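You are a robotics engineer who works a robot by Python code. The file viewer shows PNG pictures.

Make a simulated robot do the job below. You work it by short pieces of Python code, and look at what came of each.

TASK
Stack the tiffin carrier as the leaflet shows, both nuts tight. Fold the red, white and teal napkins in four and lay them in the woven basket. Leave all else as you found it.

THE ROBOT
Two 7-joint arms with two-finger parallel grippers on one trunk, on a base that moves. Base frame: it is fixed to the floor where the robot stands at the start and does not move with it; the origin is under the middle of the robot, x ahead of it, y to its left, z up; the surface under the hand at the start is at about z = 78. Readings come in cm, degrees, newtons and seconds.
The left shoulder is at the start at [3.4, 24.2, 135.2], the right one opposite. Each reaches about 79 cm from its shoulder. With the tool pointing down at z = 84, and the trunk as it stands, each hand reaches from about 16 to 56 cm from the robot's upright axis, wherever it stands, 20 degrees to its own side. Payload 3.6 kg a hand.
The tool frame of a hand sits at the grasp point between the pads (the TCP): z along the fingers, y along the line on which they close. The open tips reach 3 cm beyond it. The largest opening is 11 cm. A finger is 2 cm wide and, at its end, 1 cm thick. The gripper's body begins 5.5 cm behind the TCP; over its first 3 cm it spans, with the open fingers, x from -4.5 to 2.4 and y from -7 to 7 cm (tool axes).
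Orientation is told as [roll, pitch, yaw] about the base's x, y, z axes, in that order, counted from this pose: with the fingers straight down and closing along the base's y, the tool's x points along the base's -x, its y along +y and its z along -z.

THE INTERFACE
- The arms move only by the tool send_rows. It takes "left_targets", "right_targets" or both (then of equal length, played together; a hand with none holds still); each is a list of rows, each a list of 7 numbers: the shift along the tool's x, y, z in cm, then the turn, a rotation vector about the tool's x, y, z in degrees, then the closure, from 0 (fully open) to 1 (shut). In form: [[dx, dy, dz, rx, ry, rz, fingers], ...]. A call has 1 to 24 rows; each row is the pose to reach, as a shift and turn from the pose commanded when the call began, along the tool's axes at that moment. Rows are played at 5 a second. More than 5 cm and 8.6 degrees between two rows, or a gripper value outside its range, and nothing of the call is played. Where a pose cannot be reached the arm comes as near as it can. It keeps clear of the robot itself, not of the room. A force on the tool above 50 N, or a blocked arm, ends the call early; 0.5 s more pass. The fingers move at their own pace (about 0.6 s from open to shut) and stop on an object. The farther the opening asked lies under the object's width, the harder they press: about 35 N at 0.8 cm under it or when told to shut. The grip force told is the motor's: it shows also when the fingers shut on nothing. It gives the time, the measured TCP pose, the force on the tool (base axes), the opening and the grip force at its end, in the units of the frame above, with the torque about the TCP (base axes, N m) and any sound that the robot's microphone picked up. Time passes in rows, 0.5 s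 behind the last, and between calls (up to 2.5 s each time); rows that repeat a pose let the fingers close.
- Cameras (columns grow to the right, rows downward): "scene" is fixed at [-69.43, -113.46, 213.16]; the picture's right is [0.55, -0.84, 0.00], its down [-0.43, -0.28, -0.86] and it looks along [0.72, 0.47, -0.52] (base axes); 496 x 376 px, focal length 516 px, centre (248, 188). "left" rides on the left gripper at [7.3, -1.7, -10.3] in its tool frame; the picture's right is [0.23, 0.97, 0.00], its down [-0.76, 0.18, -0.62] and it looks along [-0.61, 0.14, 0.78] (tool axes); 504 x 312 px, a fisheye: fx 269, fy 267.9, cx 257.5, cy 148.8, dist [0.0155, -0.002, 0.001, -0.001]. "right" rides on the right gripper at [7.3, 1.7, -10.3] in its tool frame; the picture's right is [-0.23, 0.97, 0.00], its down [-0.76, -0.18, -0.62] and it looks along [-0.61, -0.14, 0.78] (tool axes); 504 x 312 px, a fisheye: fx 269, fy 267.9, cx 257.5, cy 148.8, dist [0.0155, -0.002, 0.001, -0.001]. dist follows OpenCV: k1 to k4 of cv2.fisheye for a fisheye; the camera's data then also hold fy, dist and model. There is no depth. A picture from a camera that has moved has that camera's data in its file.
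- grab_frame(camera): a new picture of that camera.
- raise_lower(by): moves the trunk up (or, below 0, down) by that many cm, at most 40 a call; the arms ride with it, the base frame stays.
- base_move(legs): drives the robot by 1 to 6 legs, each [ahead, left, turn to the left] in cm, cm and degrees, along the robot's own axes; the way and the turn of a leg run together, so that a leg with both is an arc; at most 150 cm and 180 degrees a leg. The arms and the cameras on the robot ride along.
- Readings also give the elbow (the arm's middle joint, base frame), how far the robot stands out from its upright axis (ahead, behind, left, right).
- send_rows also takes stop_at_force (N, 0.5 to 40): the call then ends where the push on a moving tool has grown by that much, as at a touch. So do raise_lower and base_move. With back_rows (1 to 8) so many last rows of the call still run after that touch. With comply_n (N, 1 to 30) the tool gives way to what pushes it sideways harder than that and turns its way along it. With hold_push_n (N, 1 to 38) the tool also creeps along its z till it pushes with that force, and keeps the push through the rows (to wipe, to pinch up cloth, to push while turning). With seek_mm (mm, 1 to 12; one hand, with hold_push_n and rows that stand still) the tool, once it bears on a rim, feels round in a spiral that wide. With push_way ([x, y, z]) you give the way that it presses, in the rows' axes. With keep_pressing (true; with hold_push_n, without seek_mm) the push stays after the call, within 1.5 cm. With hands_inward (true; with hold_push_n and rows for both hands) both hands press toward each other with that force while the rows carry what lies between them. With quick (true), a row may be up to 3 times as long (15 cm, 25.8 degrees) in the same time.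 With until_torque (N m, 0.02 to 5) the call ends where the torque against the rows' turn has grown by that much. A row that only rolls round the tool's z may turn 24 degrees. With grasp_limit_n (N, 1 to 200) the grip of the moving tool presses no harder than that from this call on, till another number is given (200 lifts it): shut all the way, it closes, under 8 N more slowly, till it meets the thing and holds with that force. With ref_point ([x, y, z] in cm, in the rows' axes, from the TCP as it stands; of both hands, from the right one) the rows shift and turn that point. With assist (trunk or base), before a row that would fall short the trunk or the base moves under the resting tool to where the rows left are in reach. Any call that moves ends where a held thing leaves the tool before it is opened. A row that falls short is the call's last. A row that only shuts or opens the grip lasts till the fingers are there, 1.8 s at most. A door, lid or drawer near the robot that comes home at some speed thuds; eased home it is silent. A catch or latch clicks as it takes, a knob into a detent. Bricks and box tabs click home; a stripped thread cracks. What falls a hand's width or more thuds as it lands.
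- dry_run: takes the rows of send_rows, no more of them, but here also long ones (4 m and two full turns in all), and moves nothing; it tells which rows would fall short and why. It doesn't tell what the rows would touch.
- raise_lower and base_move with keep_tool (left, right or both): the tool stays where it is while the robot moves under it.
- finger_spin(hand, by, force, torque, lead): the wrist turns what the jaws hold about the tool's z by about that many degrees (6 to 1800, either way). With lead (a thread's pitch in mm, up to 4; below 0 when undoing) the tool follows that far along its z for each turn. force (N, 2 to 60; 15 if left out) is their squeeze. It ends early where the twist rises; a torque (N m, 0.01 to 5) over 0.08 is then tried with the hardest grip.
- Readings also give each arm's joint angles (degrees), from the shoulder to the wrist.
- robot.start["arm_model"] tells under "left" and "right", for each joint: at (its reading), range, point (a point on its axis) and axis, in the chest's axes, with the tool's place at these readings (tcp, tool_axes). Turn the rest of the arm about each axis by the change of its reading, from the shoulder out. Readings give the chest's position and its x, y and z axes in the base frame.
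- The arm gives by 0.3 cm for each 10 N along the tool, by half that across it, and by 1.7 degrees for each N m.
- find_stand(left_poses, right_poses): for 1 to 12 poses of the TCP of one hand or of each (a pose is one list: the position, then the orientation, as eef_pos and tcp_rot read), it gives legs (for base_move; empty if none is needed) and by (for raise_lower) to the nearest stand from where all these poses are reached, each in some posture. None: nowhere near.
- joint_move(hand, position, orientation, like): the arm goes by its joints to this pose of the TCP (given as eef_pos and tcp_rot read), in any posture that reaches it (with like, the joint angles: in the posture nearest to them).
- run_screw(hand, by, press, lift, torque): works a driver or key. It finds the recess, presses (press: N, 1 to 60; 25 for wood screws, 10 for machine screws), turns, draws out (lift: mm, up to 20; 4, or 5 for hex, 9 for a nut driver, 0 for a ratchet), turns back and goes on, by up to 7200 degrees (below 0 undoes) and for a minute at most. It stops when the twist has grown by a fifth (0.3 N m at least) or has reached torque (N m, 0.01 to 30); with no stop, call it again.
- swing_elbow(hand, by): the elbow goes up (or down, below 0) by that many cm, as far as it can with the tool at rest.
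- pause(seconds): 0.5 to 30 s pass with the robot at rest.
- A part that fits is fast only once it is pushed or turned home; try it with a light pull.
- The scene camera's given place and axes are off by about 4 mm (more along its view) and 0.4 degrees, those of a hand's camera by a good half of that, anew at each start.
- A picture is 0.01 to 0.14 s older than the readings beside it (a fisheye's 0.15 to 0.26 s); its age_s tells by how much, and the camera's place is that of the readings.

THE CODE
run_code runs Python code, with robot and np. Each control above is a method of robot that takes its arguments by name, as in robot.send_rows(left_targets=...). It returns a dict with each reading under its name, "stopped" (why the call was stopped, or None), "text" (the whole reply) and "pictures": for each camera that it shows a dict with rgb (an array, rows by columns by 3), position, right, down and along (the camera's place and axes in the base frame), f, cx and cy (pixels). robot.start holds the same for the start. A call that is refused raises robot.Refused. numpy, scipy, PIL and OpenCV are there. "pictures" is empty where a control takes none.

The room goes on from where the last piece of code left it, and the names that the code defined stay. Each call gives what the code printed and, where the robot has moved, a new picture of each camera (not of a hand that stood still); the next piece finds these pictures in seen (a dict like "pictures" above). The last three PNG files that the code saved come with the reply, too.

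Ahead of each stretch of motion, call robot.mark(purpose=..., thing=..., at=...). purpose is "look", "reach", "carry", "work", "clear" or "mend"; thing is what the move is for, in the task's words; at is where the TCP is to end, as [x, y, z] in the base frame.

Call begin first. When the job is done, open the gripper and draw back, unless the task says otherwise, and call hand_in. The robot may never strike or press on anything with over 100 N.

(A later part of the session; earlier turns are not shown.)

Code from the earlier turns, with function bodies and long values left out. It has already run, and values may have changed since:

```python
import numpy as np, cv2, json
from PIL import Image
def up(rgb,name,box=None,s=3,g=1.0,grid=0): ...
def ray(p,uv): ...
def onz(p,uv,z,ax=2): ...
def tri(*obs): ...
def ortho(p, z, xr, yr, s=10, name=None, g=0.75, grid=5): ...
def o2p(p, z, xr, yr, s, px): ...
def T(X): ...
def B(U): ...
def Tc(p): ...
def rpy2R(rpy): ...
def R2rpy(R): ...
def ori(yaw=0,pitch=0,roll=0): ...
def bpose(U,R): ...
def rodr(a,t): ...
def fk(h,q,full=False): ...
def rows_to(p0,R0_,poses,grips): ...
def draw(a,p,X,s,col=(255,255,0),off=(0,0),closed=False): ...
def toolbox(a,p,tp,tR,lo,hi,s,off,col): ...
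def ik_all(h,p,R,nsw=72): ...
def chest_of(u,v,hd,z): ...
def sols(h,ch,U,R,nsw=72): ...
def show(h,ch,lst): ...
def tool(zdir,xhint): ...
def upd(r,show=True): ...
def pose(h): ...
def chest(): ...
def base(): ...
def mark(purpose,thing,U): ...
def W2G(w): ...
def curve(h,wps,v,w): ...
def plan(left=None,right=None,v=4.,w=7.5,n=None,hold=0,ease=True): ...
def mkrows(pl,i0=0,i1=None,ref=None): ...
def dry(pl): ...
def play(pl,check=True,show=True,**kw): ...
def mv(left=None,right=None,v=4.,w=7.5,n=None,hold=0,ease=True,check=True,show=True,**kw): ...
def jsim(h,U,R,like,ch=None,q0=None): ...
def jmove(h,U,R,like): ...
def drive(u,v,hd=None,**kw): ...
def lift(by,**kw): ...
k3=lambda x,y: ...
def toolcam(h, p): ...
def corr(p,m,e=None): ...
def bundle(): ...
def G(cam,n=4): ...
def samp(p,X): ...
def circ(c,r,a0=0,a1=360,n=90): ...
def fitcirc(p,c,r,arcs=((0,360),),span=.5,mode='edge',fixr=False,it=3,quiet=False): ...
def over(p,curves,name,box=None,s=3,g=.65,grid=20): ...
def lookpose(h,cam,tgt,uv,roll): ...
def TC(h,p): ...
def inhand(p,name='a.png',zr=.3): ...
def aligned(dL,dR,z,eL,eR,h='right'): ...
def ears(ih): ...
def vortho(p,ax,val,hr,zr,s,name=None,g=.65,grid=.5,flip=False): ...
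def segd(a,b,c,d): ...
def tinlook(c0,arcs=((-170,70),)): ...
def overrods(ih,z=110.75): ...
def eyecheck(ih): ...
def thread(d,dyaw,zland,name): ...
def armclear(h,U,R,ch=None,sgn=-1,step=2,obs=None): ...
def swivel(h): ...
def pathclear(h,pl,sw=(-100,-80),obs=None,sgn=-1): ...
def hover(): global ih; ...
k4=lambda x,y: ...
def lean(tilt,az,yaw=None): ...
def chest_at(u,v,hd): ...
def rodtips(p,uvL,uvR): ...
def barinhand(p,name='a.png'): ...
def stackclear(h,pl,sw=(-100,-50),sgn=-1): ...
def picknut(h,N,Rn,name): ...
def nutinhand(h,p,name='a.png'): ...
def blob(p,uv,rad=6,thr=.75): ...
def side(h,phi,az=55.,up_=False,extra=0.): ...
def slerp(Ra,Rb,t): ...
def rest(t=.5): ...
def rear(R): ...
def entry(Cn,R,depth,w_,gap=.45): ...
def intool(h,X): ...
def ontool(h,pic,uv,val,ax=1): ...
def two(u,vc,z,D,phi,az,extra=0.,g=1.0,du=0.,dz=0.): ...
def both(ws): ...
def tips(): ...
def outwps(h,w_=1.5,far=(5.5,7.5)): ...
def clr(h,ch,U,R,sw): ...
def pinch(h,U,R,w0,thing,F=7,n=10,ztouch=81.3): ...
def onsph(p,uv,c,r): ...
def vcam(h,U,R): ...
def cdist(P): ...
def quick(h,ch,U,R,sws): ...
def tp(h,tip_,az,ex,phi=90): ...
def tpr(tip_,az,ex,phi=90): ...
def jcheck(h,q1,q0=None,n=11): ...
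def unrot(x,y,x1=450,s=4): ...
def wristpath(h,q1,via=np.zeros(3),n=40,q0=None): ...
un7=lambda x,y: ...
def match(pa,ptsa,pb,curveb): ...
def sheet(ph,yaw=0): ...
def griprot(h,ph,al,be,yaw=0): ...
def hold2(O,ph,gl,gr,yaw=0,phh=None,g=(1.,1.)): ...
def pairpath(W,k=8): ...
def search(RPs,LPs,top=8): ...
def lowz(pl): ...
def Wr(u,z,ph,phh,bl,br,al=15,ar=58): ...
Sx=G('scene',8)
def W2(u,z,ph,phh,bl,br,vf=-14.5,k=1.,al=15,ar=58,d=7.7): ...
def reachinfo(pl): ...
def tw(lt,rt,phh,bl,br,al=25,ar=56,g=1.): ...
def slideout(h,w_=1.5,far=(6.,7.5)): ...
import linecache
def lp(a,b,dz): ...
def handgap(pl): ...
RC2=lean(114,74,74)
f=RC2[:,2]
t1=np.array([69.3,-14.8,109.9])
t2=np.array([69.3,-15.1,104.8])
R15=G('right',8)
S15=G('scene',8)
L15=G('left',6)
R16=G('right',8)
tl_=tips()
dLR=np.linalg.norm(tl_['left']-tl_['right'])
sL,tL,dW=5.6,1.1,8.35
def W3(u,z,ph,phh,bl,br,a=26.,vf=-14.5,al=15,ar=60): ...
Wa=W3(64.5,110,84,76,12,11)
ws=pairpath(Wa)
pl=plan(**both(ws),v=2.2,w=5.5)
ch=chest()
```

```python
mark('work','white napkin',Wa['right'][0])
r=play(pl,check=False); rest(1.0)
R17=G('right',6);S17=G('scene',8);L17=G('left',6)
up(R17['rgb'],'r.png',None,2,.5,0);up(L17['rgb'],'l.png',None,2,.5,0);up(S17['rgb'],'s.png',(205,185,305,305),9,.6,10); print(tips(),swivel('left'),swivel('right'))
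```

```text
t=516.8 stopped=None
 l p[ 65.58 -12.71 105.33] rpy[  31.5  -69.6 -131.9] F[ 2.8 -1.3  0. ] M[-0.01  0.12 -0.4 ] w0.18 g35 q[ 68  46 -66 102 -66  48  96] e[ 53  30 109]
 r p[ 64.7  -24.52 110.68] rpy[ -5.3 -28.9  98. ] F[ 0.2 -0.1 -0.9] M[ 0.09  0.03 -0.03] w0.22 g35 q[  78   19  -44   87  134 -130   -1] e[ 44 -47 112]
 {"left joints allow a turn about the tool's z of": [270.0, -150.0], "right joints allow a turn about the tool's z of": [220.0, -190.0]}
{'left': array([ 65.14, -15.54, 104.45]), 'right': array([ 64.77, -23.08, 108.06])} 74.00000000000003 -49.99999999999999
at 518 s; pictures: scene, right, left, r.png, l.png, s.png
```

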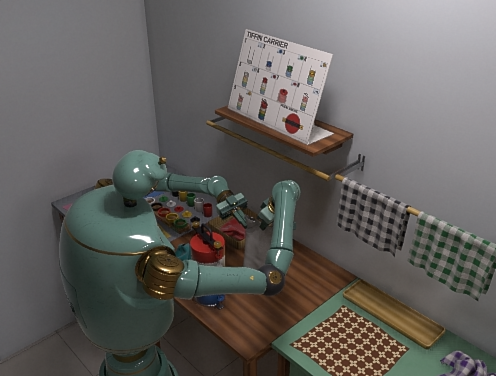

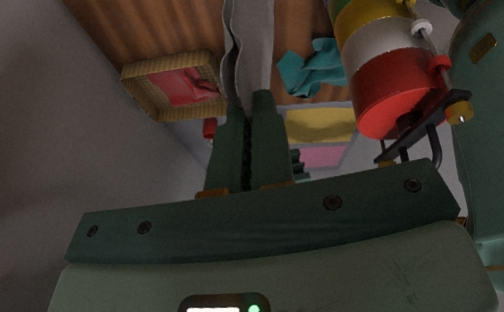

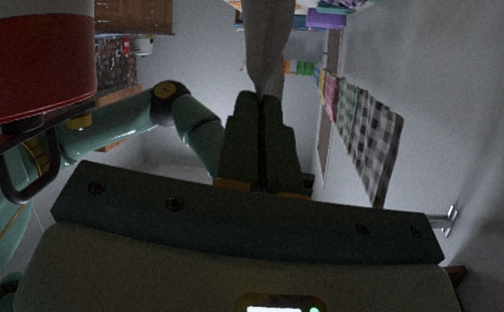

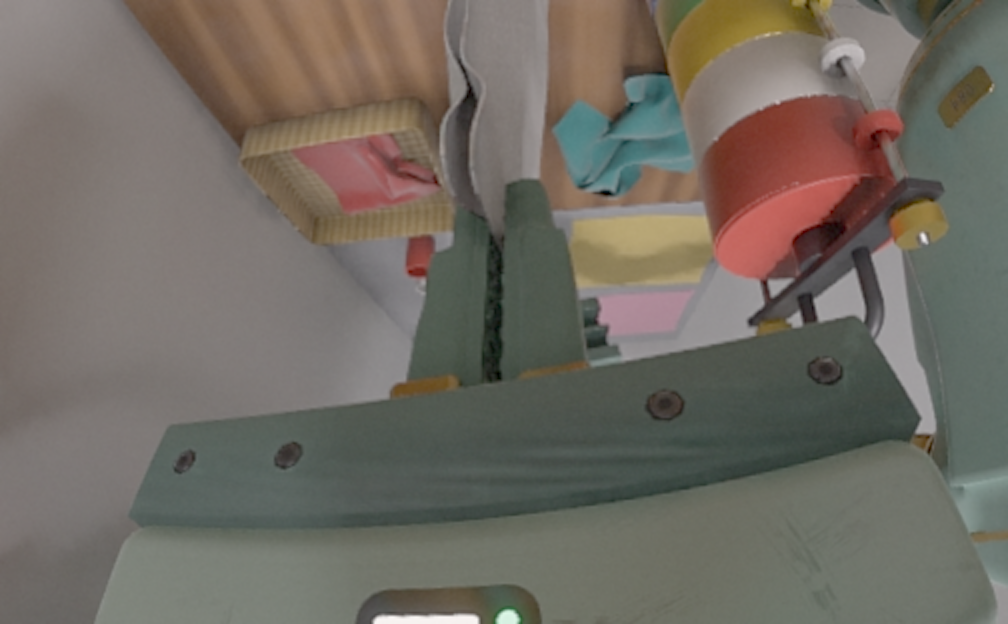

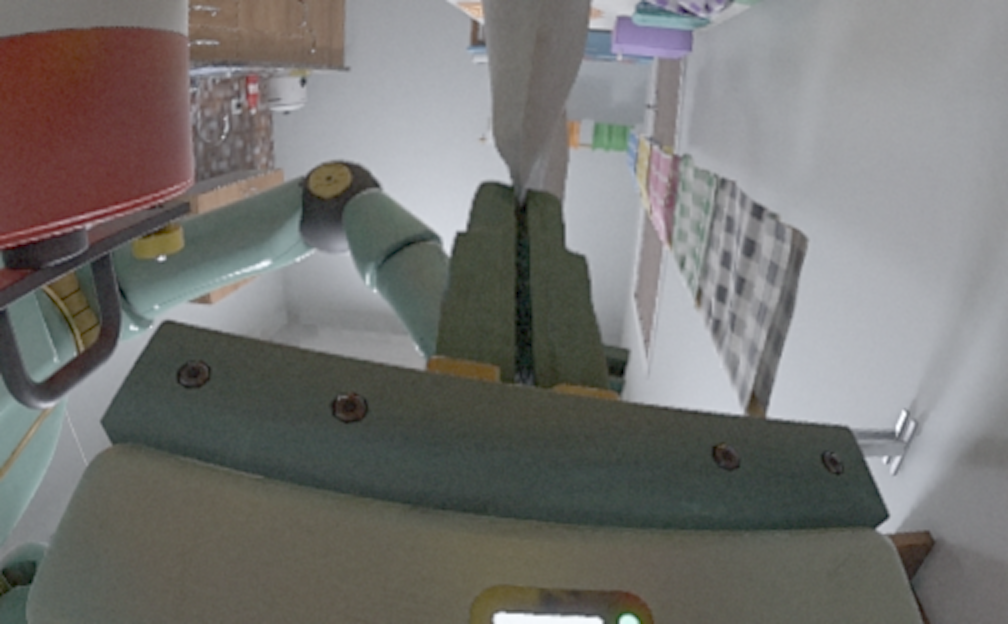

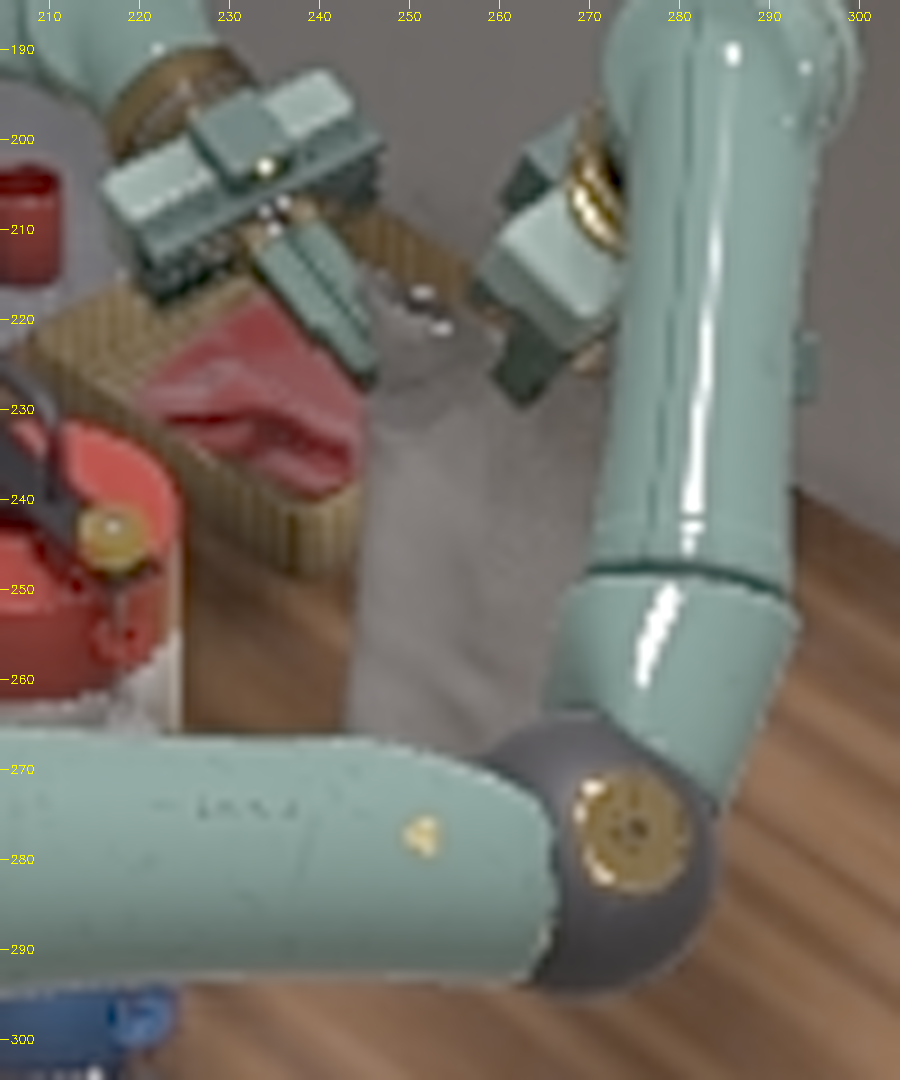

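```python
for u_ in(64,65,66): print(u_,[onz(S17,p,u_,0).round(1).tolist() for p in[(246,231),(244.7,245),(243.2,264)]])
print('apex',[onz(S17,(245,215),u_,0).round(1).tolist() for u_ in(63,64,65,66)])
# open edges by the right camera, on planes u
for p in[(240,101),(236,80),(243,50),(232,28),(233,3),(222,85),(224,20),(274,5),(271,88)]: print(p,[onz(R17,p,u_,0).round(1).tolist() for u_ in(65,66)],onz(R17,p,-27.5,1).round(1),onz(R17,p,-15,1).round(1))
up(G('scene',12)['rgb'],'s.png',(236,205,286,275),14,.7,5)
```

```text
64 [[64.0, -15.6, 102.3], [64.0, -14.8, 95.5], [64.0, -13.9, 85.9]]
65 [[65.0, -14.5, 101.3], [65.0, -13.8, 94.4], [65.0, -12.8, 84.7]]
66 [[66.0, -13.5, 100.2], [66.0, -12.7, 93.3], [66.0, -11.8, 83.5]]
apex [[63.0, -16.2, 110.1], [64.0, -15.1, 109.2], [65.0, -14.1, 108.2], [66.0, -13.0, 107.2]]
(240, 101) [[65.0, -26.2, 109.7], [66.0, -20.0, 105.7]] [ 64.8 -27.5 110.5] [ 66.8 -15.  102.4]
(236, 80) [[65.0, -27.2, 109.3], [66.0, -21.7, 105.0]] [ 64.9 -27.5 109.5] [ 67.2 -15.   99.9]
(243, 50) [[65.0, -25.1, 105.6], [66.0, -18.3, 99.1]] [ 64.7 -27.5 107.9] [ 66.5 -15.   96. ]
(232, 28) [[65.0, -28.3, 107.2], [66.0, -23.4, 101.7]] [ 65.2 -27.5 106.4] [ 67.7 -15.   92.2]
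(233, 3) [[65.0, -28.3, 105.4], [66.0, -23.4, 98.7]] [ 65.2 -27.5 104.4] [ 67.7 -15.   87.3]
(222, 85) [[65.0, -29.6, 111.2], [66.0, -25.5, 108.2]] [ 65.5 -27.5 109.6] [ 68.6 -15.  100.4]
(224, 20) [[65.0, -29.7, 108.4], [66.0, -25.8, 103.6]] [ 65.6 -27.5 105.7] [ 68.7 -15.   90.5]
(274, 5) [[65.0, -78.1, 170.8], [66.0, -105.0, 205.6]] [ 63.1 -27.5 104.9] [ 62.6 -15.   88.7]
(271, 88) [[65.0, 41.6, 61.7], [66.0, 91.0, 27.3]] [ 63.6 -27.5 110. ] [ 63.9 -15.  101.3]
at 518 s; pictures: s.png
```

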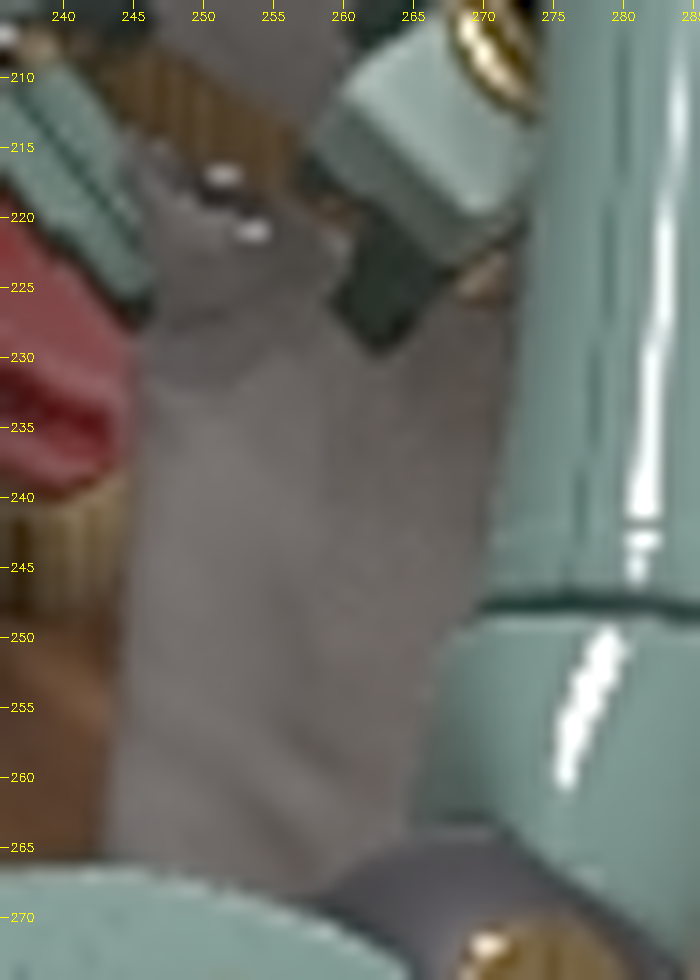

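```python
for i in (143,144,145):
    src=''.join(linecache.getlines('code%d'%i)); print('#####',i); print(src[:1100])
A=29
ws1=[W3(63.3,107.3,85,76,13,11,A),W3(63.8,104.6,88,76,15,10,A),W3(68.3,103.4,100,84,12,10,A),W3(73.3,100.9,112,85,14,12,A)]
ws2=[W3(77,97.8,114,66,14,12,A,al=20),W3(79.2,94.3,104,47,22,20,A-2,al=25),W3(77.8,91.2,84,32,33,30,A-3,al=28)]
pa=plan(**both(ws1+ws2),v=3,w=7); print(len(pa['left']),dry(pa)); reachinfo(pa); handgap(pa); stackclear('left',pa,(60,120),0); stackclear('right',pa,(-80,-10),0)
```

```text
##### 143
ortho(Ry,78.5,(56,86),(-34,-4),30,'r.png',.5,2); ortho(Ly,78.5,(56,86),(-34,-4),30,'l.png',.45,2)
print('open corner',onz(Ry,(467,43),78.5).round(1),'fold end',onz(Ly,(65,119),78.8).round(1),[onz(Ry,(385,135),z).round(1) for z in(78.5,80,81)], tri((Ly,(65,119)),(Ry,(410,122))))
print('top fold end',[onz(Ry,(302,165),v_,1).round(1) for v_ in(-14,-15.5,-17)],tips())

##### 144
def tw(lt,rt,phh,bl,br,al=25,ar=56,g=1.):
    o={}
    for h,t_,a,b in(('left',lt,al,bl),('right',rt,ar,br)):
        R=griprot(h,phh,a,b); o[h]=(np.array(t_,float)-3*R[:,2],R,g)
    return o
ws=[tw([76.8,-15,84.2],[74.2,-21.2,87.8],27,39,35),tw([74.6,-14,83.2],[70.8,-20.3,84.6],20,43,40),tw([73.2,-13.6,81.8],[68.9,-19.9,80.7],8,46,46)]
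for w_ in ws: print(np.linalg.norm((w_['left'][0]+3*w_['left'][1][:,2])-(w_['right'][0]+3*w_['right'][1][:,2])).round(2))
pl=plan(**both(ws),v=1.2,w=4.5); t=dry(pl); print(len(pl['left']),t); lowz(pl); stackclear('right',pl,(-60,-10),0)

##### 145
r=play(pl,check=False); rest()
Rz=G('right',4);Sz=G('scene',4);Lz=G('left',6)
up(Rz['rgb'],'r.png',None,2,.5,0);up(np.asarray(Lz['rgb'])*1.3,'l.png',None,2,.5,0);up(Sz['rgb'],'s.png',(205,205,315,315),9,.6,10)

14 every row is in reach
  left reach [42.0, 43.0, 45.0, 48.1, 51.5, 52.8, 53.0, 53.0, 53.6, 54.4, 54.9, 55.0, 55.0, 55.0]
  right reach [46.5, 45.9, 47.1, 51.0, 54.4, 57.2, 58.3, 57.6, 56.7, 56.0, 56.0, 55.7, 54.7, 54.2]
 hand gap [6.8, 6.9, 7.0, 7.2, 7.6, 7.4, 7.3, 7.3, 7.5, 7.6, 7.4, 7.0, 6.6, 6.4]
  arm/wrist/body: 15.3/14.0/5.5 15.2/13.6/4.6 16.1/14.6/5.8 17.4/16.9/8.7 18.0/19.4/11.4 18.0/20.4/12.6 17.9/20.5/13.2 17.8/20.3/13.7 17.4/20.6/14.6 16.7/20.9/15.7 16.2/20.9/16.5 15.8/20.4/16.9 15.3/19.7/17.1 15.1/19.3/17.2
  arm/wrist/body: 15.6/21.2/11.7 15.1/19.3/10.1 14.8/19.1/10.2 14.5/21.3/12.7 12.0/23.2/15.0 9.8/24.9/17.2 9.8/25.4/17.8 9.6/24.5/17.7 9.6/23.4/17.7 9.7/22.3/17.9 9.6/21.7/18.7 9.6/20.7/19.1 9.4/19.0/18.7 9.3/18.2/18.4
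at 518 s; pictures: scene
```

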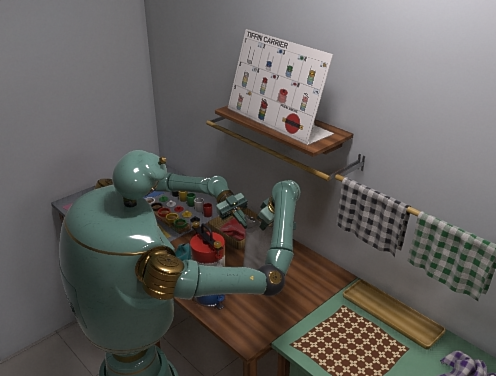

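```python
ws1=[W3(64.1,107.3,85,76,13,11,A),W3(64.4,104.6,88,76,15,10,A),W3(68.7,103.4,100,84,12,10,A),W3(73.5,100.9,112,85,14,12,A)]
mark('work','white napkin',ws1[-1]['right'][0])
r=mv(**both(ws1),v=1.3,w=4); rest()
R18=G('right',4);S18=G('scene',6);L18=G('left',4)
up(R18['rgb'],'r.png',None,2,.5,0);up(L18['rgb'],'l.png',None,2,.5,0);up(S18['rgb'],'s.png',(205,195,315,315),9,.6,10); print(tips(),swivel('left'),swivel('right'))
```

```text
t=521.0 stopped=None
 l p[ 72.03 -12.76  96.5 ] rpy[   6.   -73.9 -109. ] F[ 2.9 -1.1  0.3] M[-0.    0.09 -0.4 ] w0.18 g35 q[ 65  33 -67  71 -60  66  74] e[ 54  24 106]
 r p[ 73.24 -24.39 101.99] rpy[  6.3 -29.8  92.8] F[ 0.  -0.1 -0.7] M[ 0.09  0.   -0.03] w0.22 g35 q[  82    0  -41   38  119 -130  -28] e[ 47 -38 114]
 {"left joints allow a turn about the tool's z of": [250.0, -140.0], "right joints allow a turn about the tool's z of": [210.0, -150.0]}
{'left': array([ 71.39, -15.58,  95.68]), 'right': array([ 72.84, -22.9 ,  99.41])} 70.00000000000003 -42.00000000000001
at 522 s; pictures: scene, right, left, r.png, l.png, s.png
```

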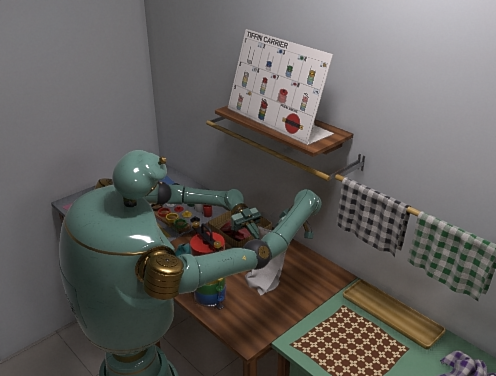

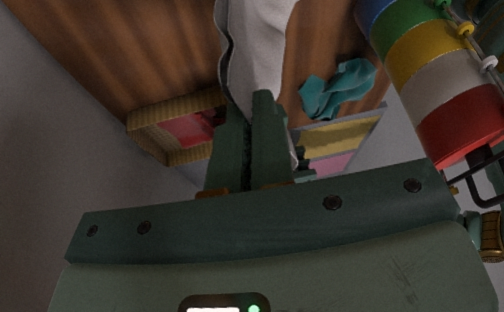

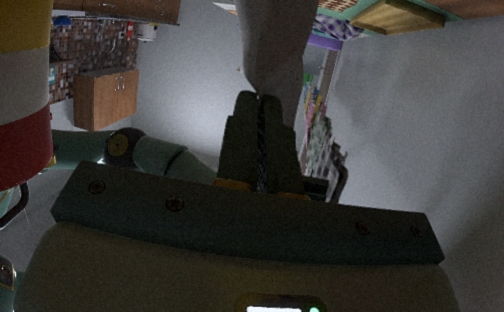

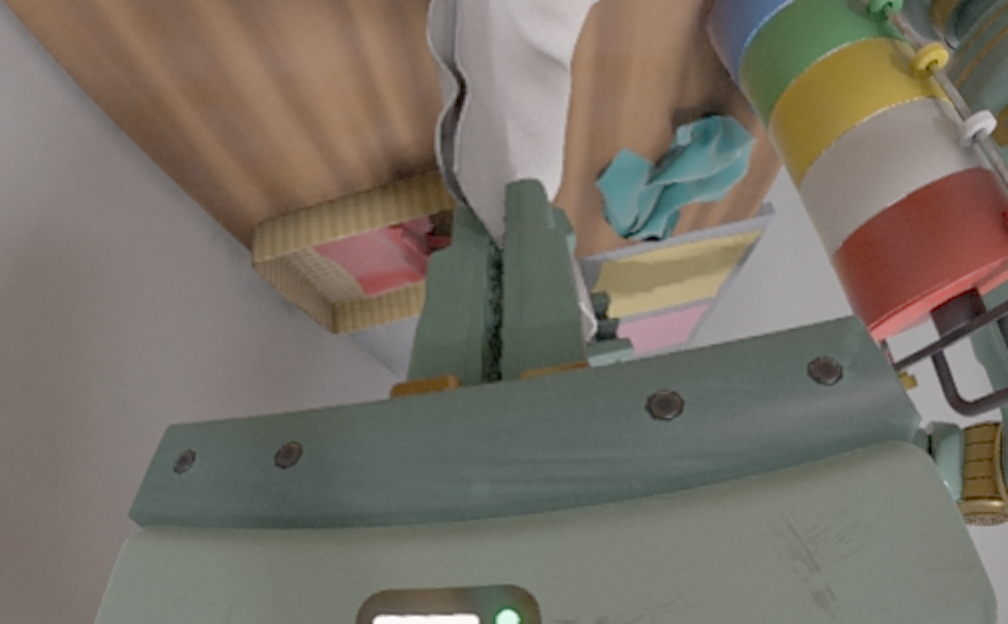

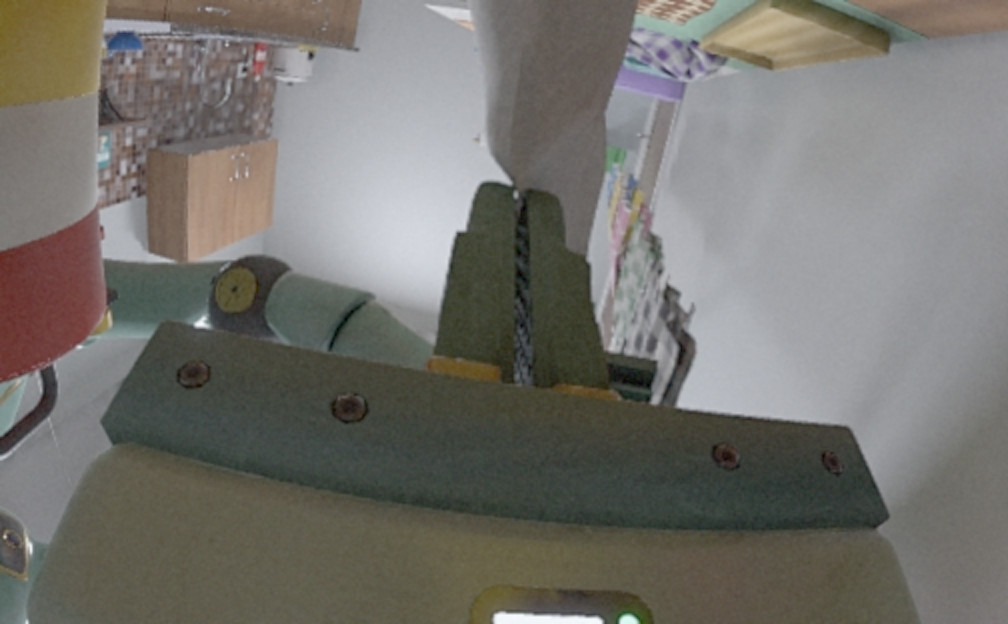

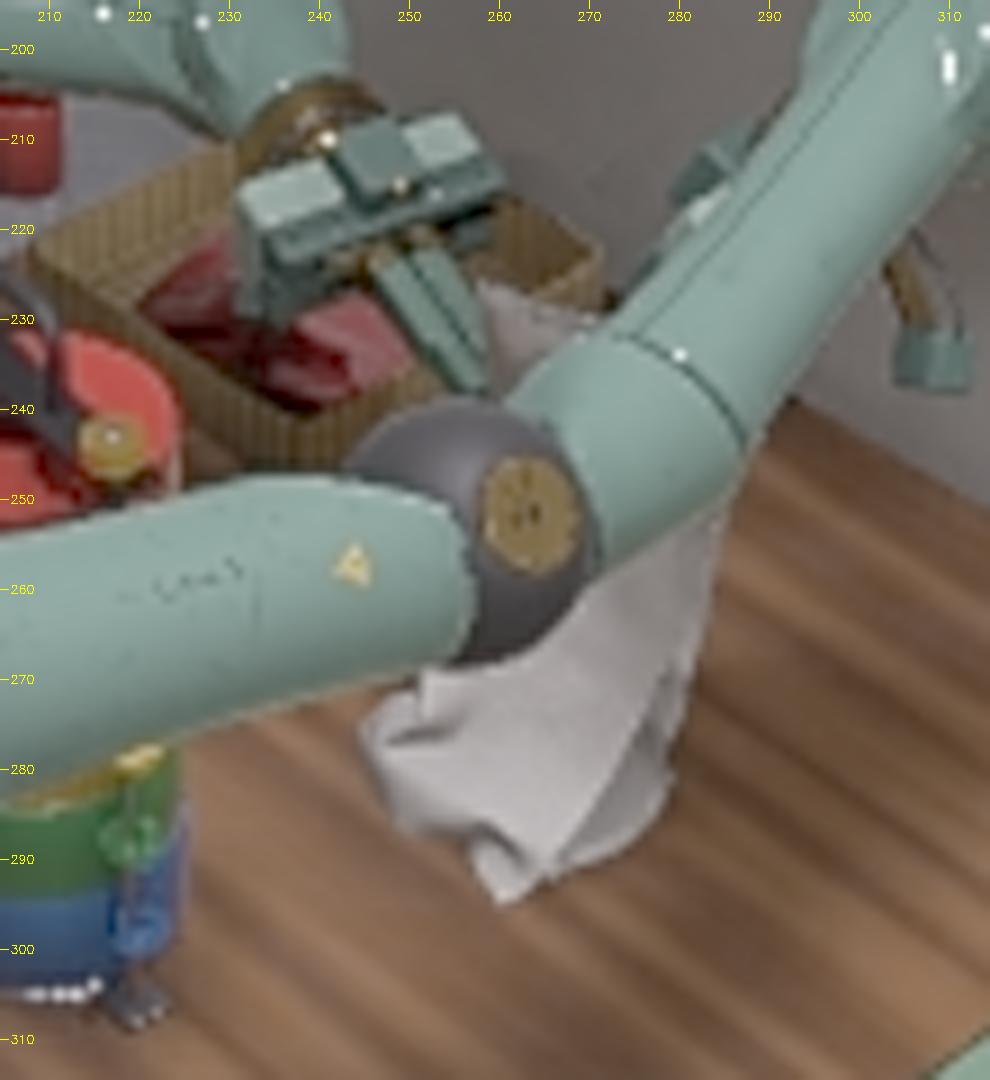

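```python
S18=G('scene',16)
a=up(S18['rgb'],'s.png',(235,250,295,305),10,.9,5); b=up(Sx['rgb'],'s.png',(235,250,295,305),10,.6,5)
Image.fromarray(np.hstack([a,b])).save('s.png')
for p in[(261,295),(244.5,276),(250,287),(256,288),(279,283),(266,291.5),(251,270)]: print(p,[onz(S18,p,z).round(1)[:2].tolist() for z in(78.3,80,82)])
R18=G('right',10); up(R18['rgb'],'r.png',(200,0,320,110),8,.8,10)
```

```text
(261, 295) [[62.7, -25.0], [61.4, -26.3], [59.8, -27.8]]
(244.5, 276) [[65.6, -12.9], [64.3, -14.3], [62.7, -16.0]]
(250, 287) [[62.8, -18.9], [61.5, -20.3], [59.9, -21.9]]
(256, 288) [[64.0, -20.9], [62.7, -22.3], [61.1, -23.8]]
(279, 283) [[72.4, -25.1], [71.0, -26.4], [69.3, -27.9]]
(266, 291.5) [[65.4, -24.9], [64.1, -26.2], [62.5, -27.7]]
(251, 270) [[70.0, -12.0], [68.6, -13.5], [66.9, -15.2]]
at 522 s; pictures: s.png, r.png
```

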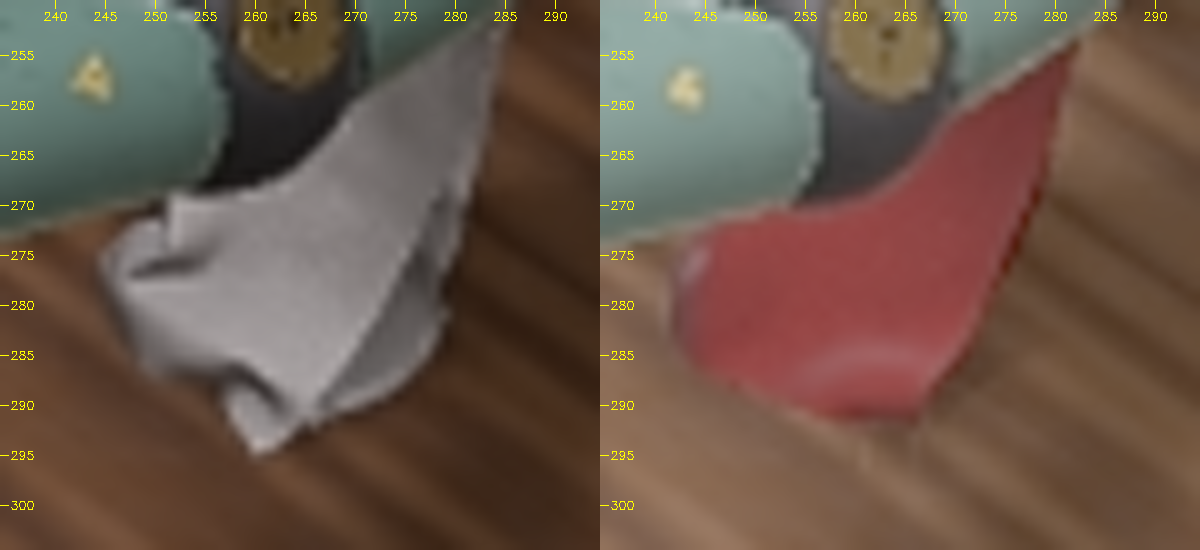

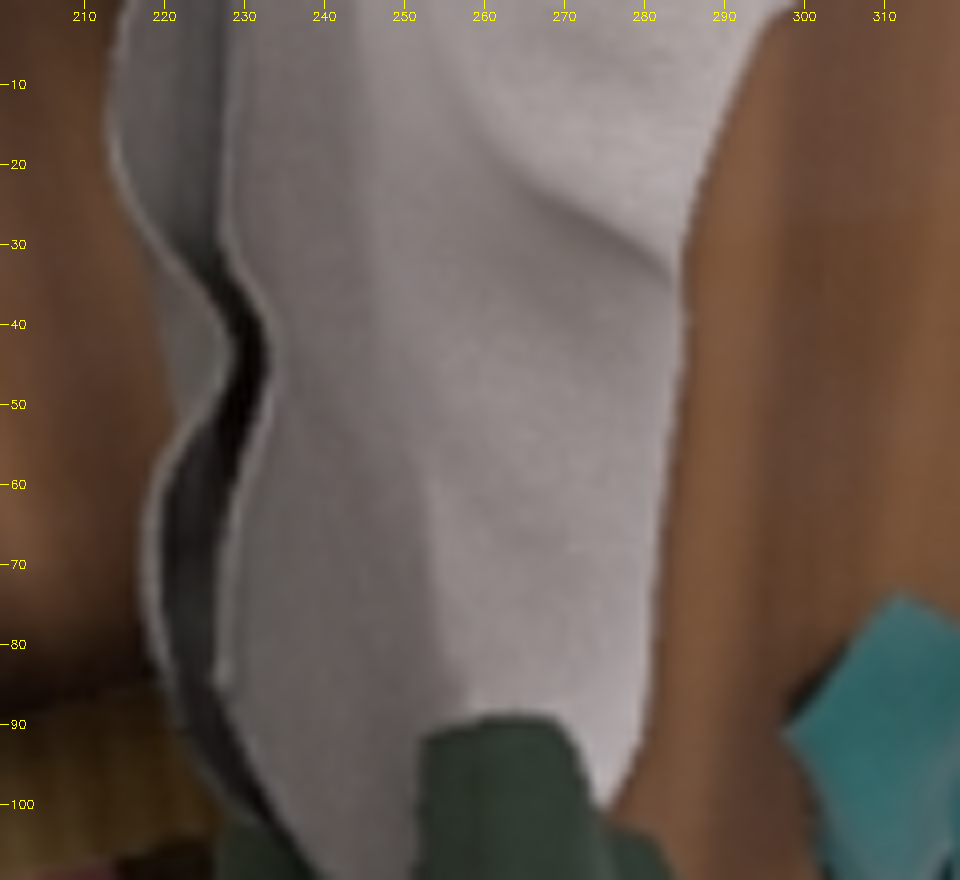

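```python
ws2=[W3(77.2,98.0,114,66,14,12,A,vf=-14.2,al=20),W3(79.0,94.4,104,47,22,20,A-2,vf=-13.8,al=25),W3(77.8,91.6,86,33,32,29,A-3,vf=-13.6,al=28)]
mark('work','white napkin',ws2[-1]['right'][0])
r=mv(**both(ws2),v=1.2,w=4.5); rest()
R19=G('right',6);S19=G('scene',8);L19=G('left',6)
up(R19['rgb'],'r.png',None,2,.6,0);up(L19['rgb'],'l.png',None,2,.6,0);up(S19['rgb'],'s.png',(225,225,315,315),11,.8,10); print(tips(),swivel('left'),swivel('right'))
```

```text
t=524.6 stopped=None
 l p[ 78.02 -12.49  87.98] rpy[  40.7  -29.  -147.6] F[ 1.8 -1.1  0. ] M[ 0.07  0.19 -0.17] w0.18 g35 q[ 71  27 -78  61 -82  54  54] e[ 56  20 108]
 r p[ 76.86 -23.52  92.16] rpy[-31.5 -16.  115.7] F[ 0.1  0.1 -0.2] M[0.04 0.02 0.  ] w0.22 g34 q[ 61   7 -41  64  79 -87 -66] e[ 43 -40 103]
 {"left joints allow a turn about the tool's z of": [220.0, -120.0], "right joints allow a turn about the tool's z of": [250.0, -100.0]}
{'left': array([ 78.16, -14.76,  86.02]), 'right': array([ 77.97, -22.18,  89.7 ])} 77.99999999999999 -38.0
at 525 s; pictures: scene, right, left, r.png, l.png, s.png
```

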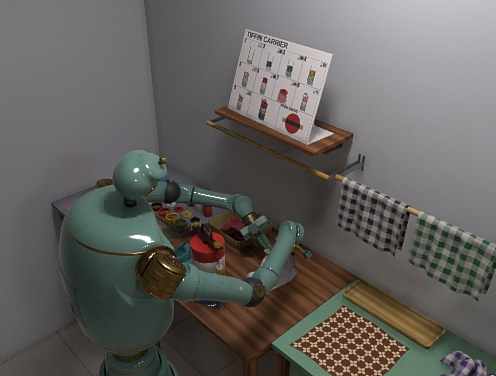

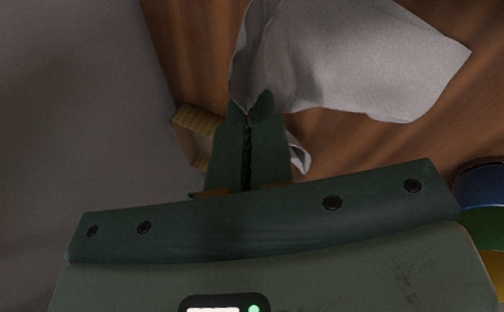

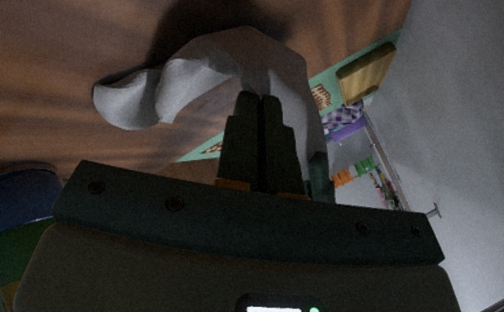

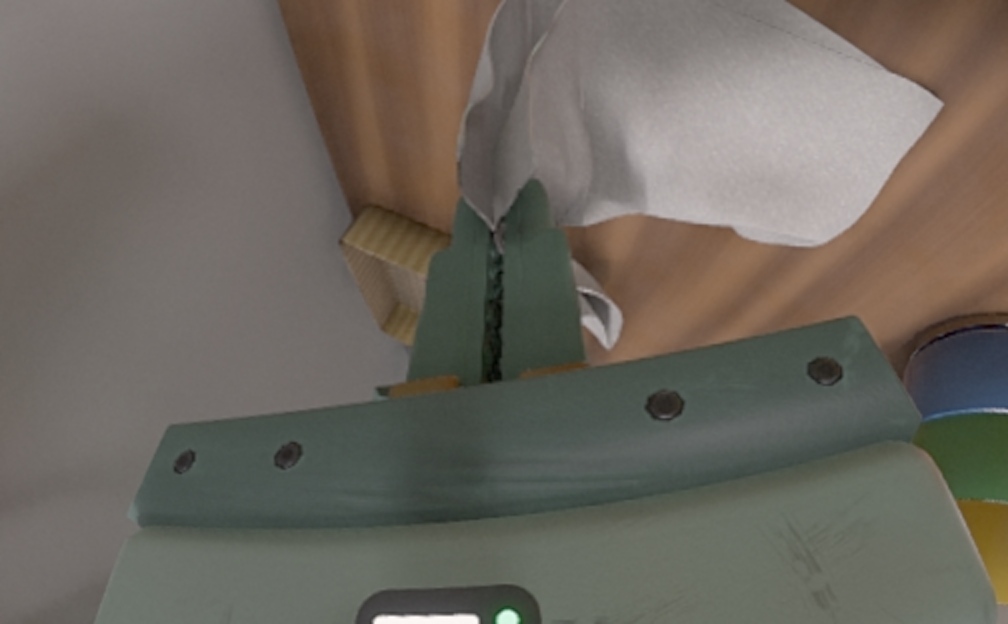

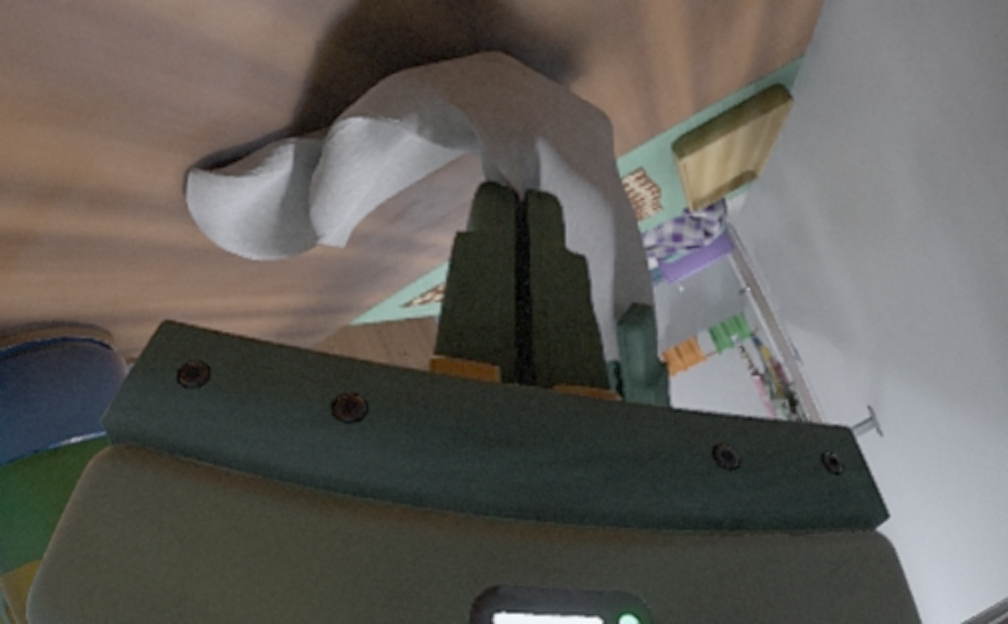

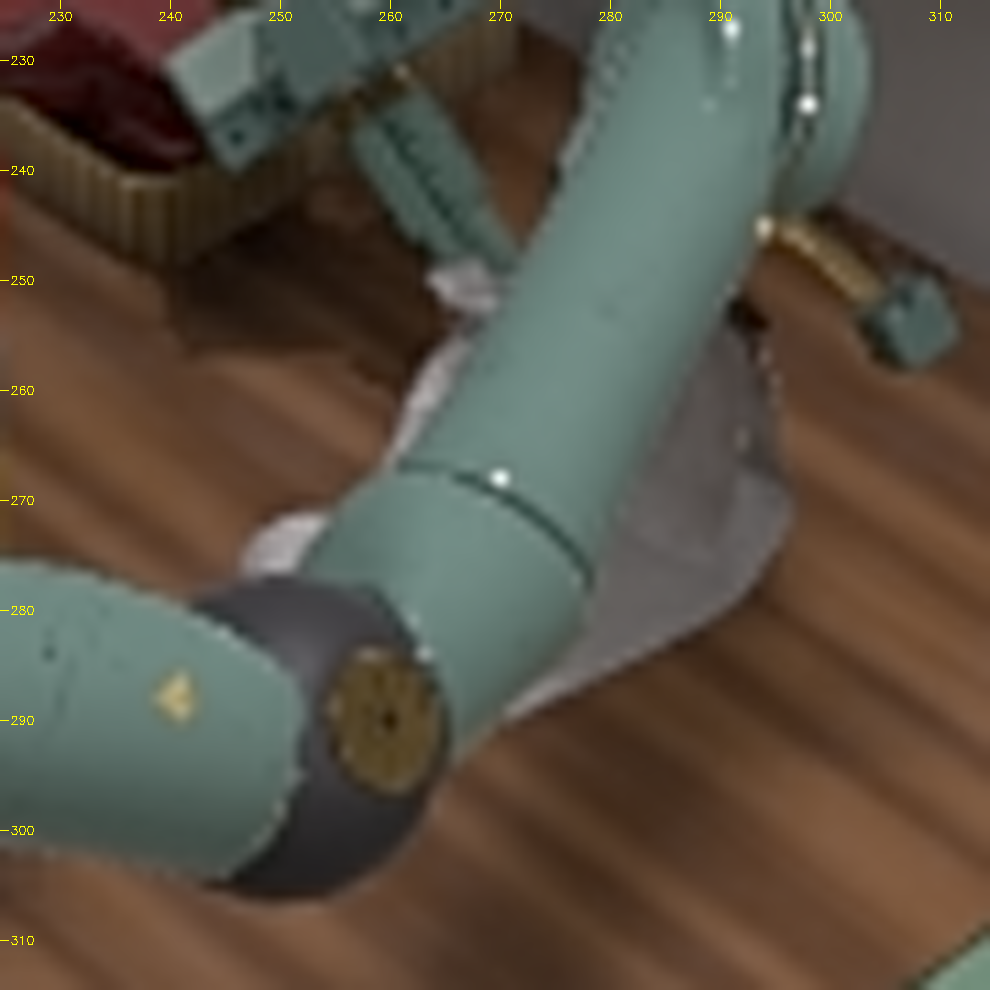

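```python
ortho(R19,78.5,(56,86),(-34,-4),30,'r.png',.7,2); ortho(L19,78.5,(56,86),(-34,-4),30,'l.png',.55,2)
print('open corner',onz(R19,(471,52),78.5).round(1),'lower edge',[onz(R19,p,78.4).round(1).tolist() for p in[(447,38),(395,1)]],'upper edge',[onz(R19,p,78.8).round(1).tolist() for p in[(430,31),(375,7)]])
print('fold end',[onz(L19,(94,86),z).round(1).tolist() for z in(78.5,79.5,80.5)])
match(L19,[(94,88),(100,115),(125,129),(155,124)],R19,[(471,52),(450,80),(430,110),(408,123),(375,118),(365,113),(320,107)])
print('top fold end',[onz(R19,(305,174),v_,1).round(1) for v_ in(-13,-14,-15.5,-17)],tri((R19,(305,174)),(S19,(264,250))),tips())
up(R19['rgb'],'s.png',(260,0,490,190),5,.9,10)
```

```text
open corner [ 65.  -24.6  78.5] lower edge [[67.2, -24.5, 78.4], [72.1, -25.4, 78.4]] upper edge [[68.8, -24.6, 78.8], [73.3, -24.4, 78.8]]
fold end [[69.0, -12.5, 78.5], [70.1, -11.5, 79.5], [71.2, -10.5, 80.5]]
[94 88] [ 61.77 -18.89  72.33] 0.0 [460.  67.]
[100 115] [ 63.85 -16.83  77.46] 0.2 [434. 103.]
[125 129] [ 64.94 -18.47  79.61] 0.0 [433. 105.]
[155 124] [ 65.09 -23.09  78.89] 0.0 [460.  66.]
top fold end [array([ 73.4, -13. ,  88.3]), array([ 73.5, -14. ,  88.8]), array([ 73.5, -15.5,  89.4]), array([ 73.6, -17. ,  90. ])] (array([ 73.35, -15.87,  89.19]), [[4.1, -3.0], [0.1, -1.0]]) {'left': array([ 78.16, -14.76,  86.02]), 'right': array([ 77.97, -22.18,  89.7 ])}
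at 525 s; pictures: r.png, l.png, s.png
```

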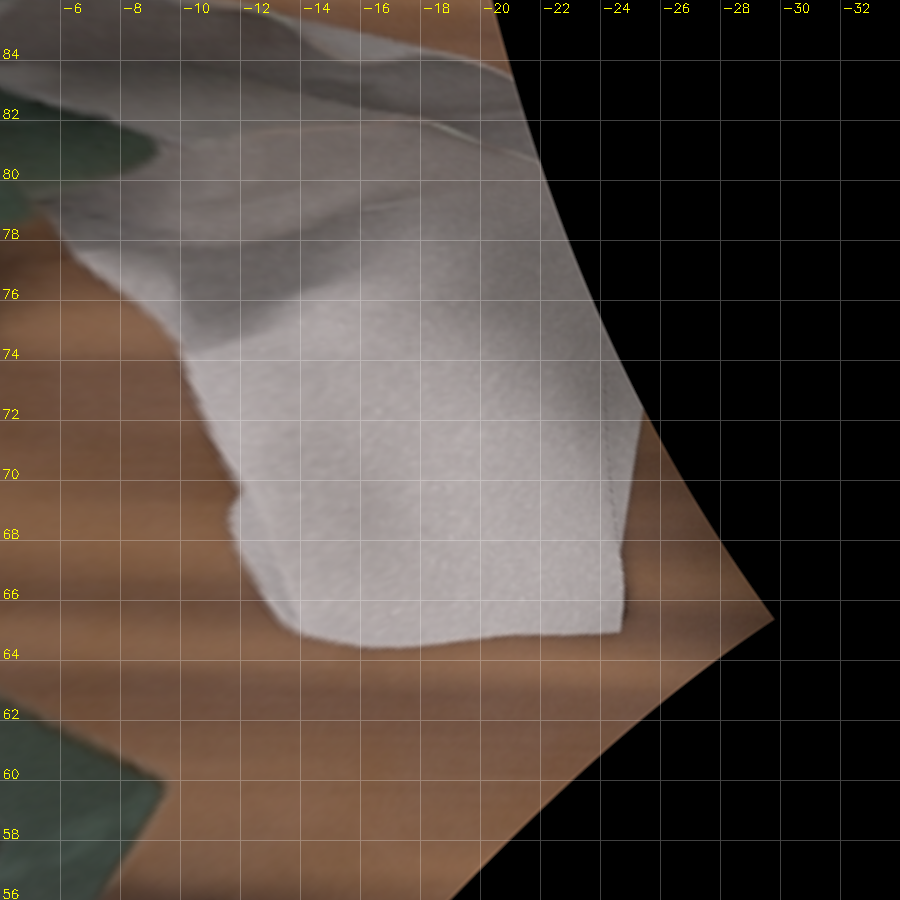

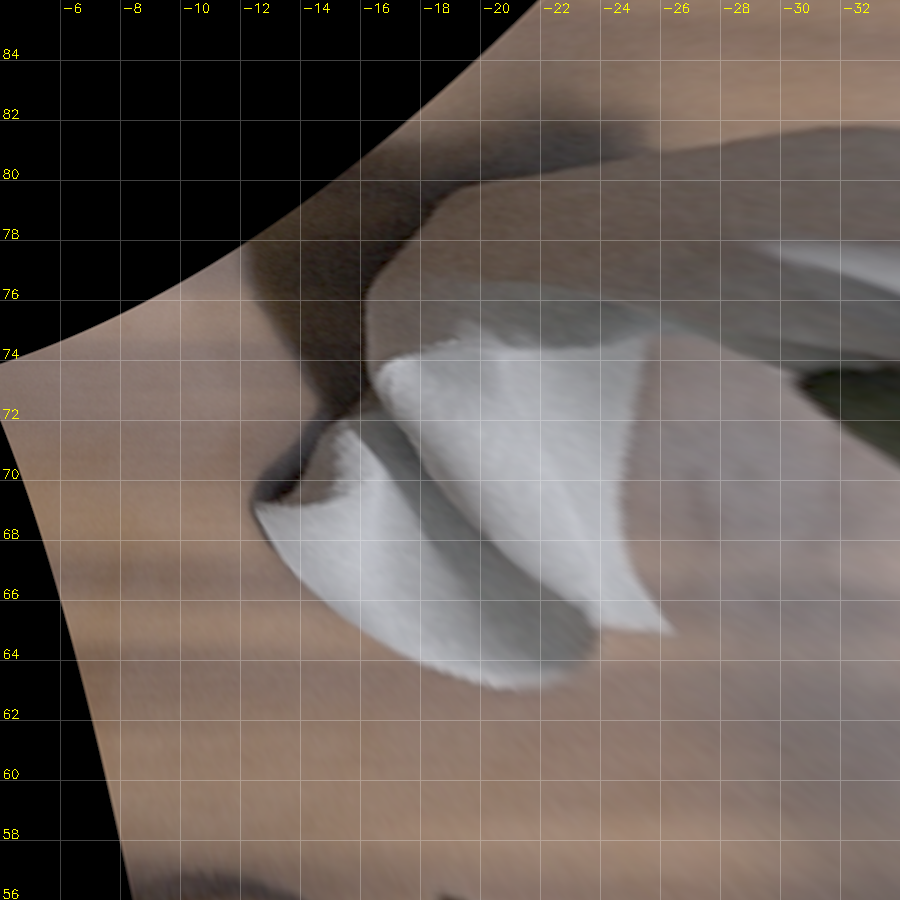

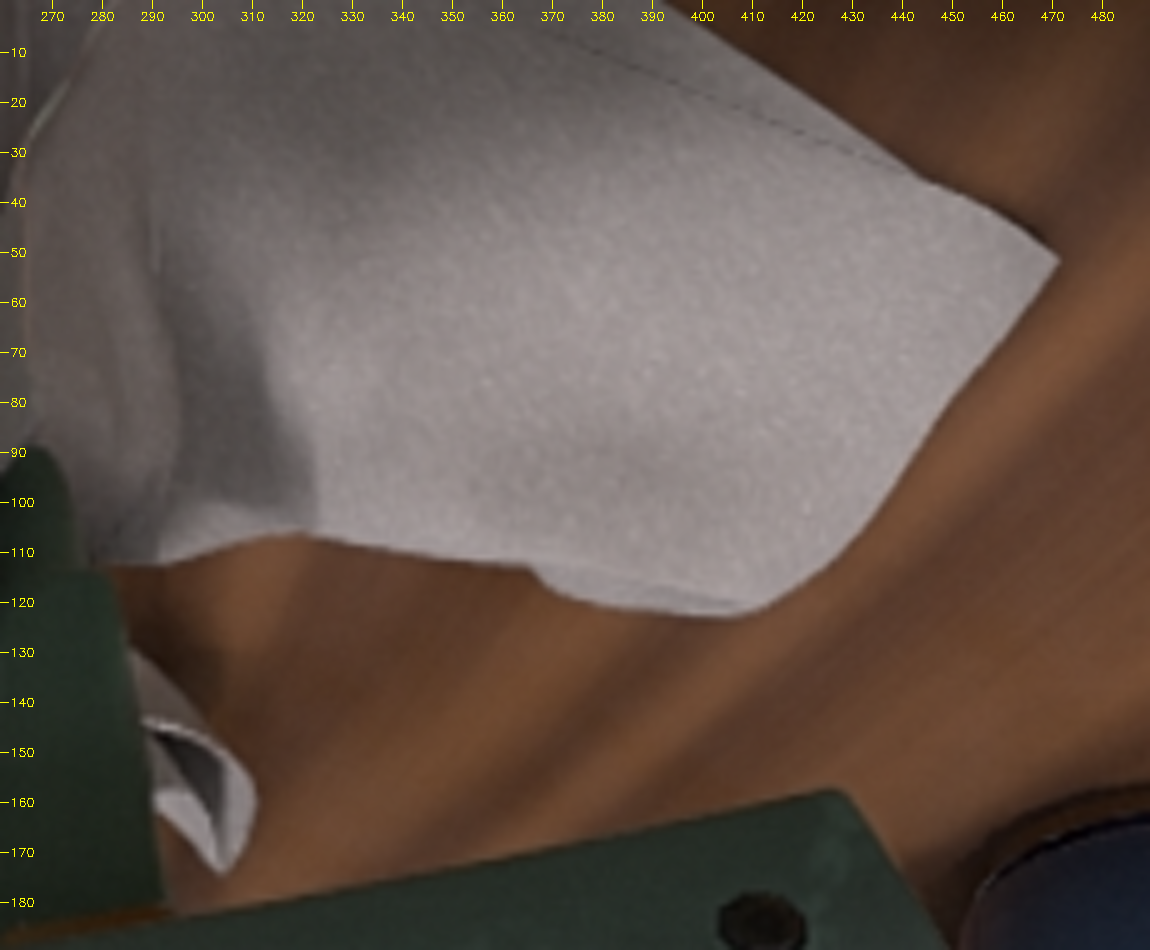

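```python
ws=[tw([76.3,-14.4,84.6],[74.4,-21.7,88.0],27,39,35,al=23,ar=58),tw([73.8,-13.9,83.4],[70.3,-21.2,85.0],20,43,41,al=20,ar=57),tw([72.0,-13.5,81.8],[67.8,-20.7,80.7],8,46,48,al=18,ar=56)]
pl=plan(**both(ws),v=1.2,w=4.5); t=dry(pl); print(len(pl['left']),t); lowz(pl); handgap(pl); stackclear('right',pl,(-50,-20),0); stackclear('left',pl,(60,100),0)
```

```text
13 every row is in reach
  left lowest body z [86.3, 85.9, 85.7, 85.4, 85.2, 84.9, 84.7, 84.5, 84.2, 83.9, 83.6, 83.3, 83.2]
  right lowest body z [92.3, 91.8, 91.3, 90.7, 90.1, 89.5, 88.8, 88.0, 87.1, 86.1, 85.0, 83.9, 83.4]
 hand gap [6.3, 6.3, 6.2, 6.2, 6.1, 6.1, 6.0, 6.0, 6.0, 6.0, 6.0, 6.1, 6.2]
  arm/wrist/body: 10.4/17.2/17.3 10.3/16.3/16.4 10.2/15.3/15.6 10.1/14.4/14.8 9.8/13.4/14.0 9.6/12.4/13.2 9.3/11.5/12.3 9.0/10.7/11.5 8.6/9.7/10.7 8.2/8.8/10.0 7.8/7.9/9.3 7.3/7.1/8.6 7.1/6.8/8.4
  arm/wrist/body: 15.7/19.6/17.1 15.6/19.4/16.8 15.6/19.1/16.6 15.5/18.7/16.4 15.5/18.1/15.9 15.4/17.4/15.4 15.3/16.8/14.8 15.1/16.1/14.2 14.9/15.2/13.5 14.5/14.4/12.9 14.1/13.6/12.3 13.7/12.8/11.7 13.5/12.5/11.5
at 525 s; pictures: scene
```

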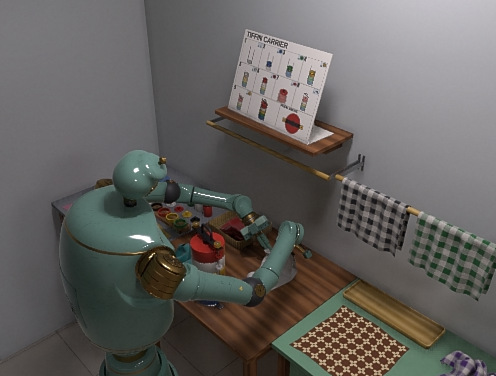

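```python
mark('work','white napkin',ws[-1]['right'][0])
r=play(pl,check=False); rest()
R20=G('right',6);S20=G('scene',8);L20=G('left',6)
up(R20['rgb'],'r.png',None,2.4,.7,20);up(L20['rgb'],'l.png',None,2.4,.6,20);up(S20['rgb'],'s.png',(225,235,305,315),12,.8,10)
```

```text
t=528.3 stopped=None
 l p[ 71.67 -11.51  83.94] rpy[  41.7   -7.7 -162. ] F[ 0.2 -2.3 -0.6] M[ 0.04  0.23 -0.18] w0.18 g35 q[  69   35  -87   83 -102   40   61] e[ 55  24 107]
 r p[ 66.45 -21.8   83.1 ] rpy[-35.5  -4.6 123.8] F[1.4 1.5 0.8] M[ 0.1  -0.04 -0.03] w0.22 g35 q[ 40  17 -47  91  61 -78 -67] e[ 33 -43  95]
 {"left joints allow a turn about the tool's z of": [230.0, -150.0], "right joints allow a turn about the tool's z of": [150.0, -190.0]}
at 529 s; pictures: scene, right, left, r.png, l.png, s.png
```

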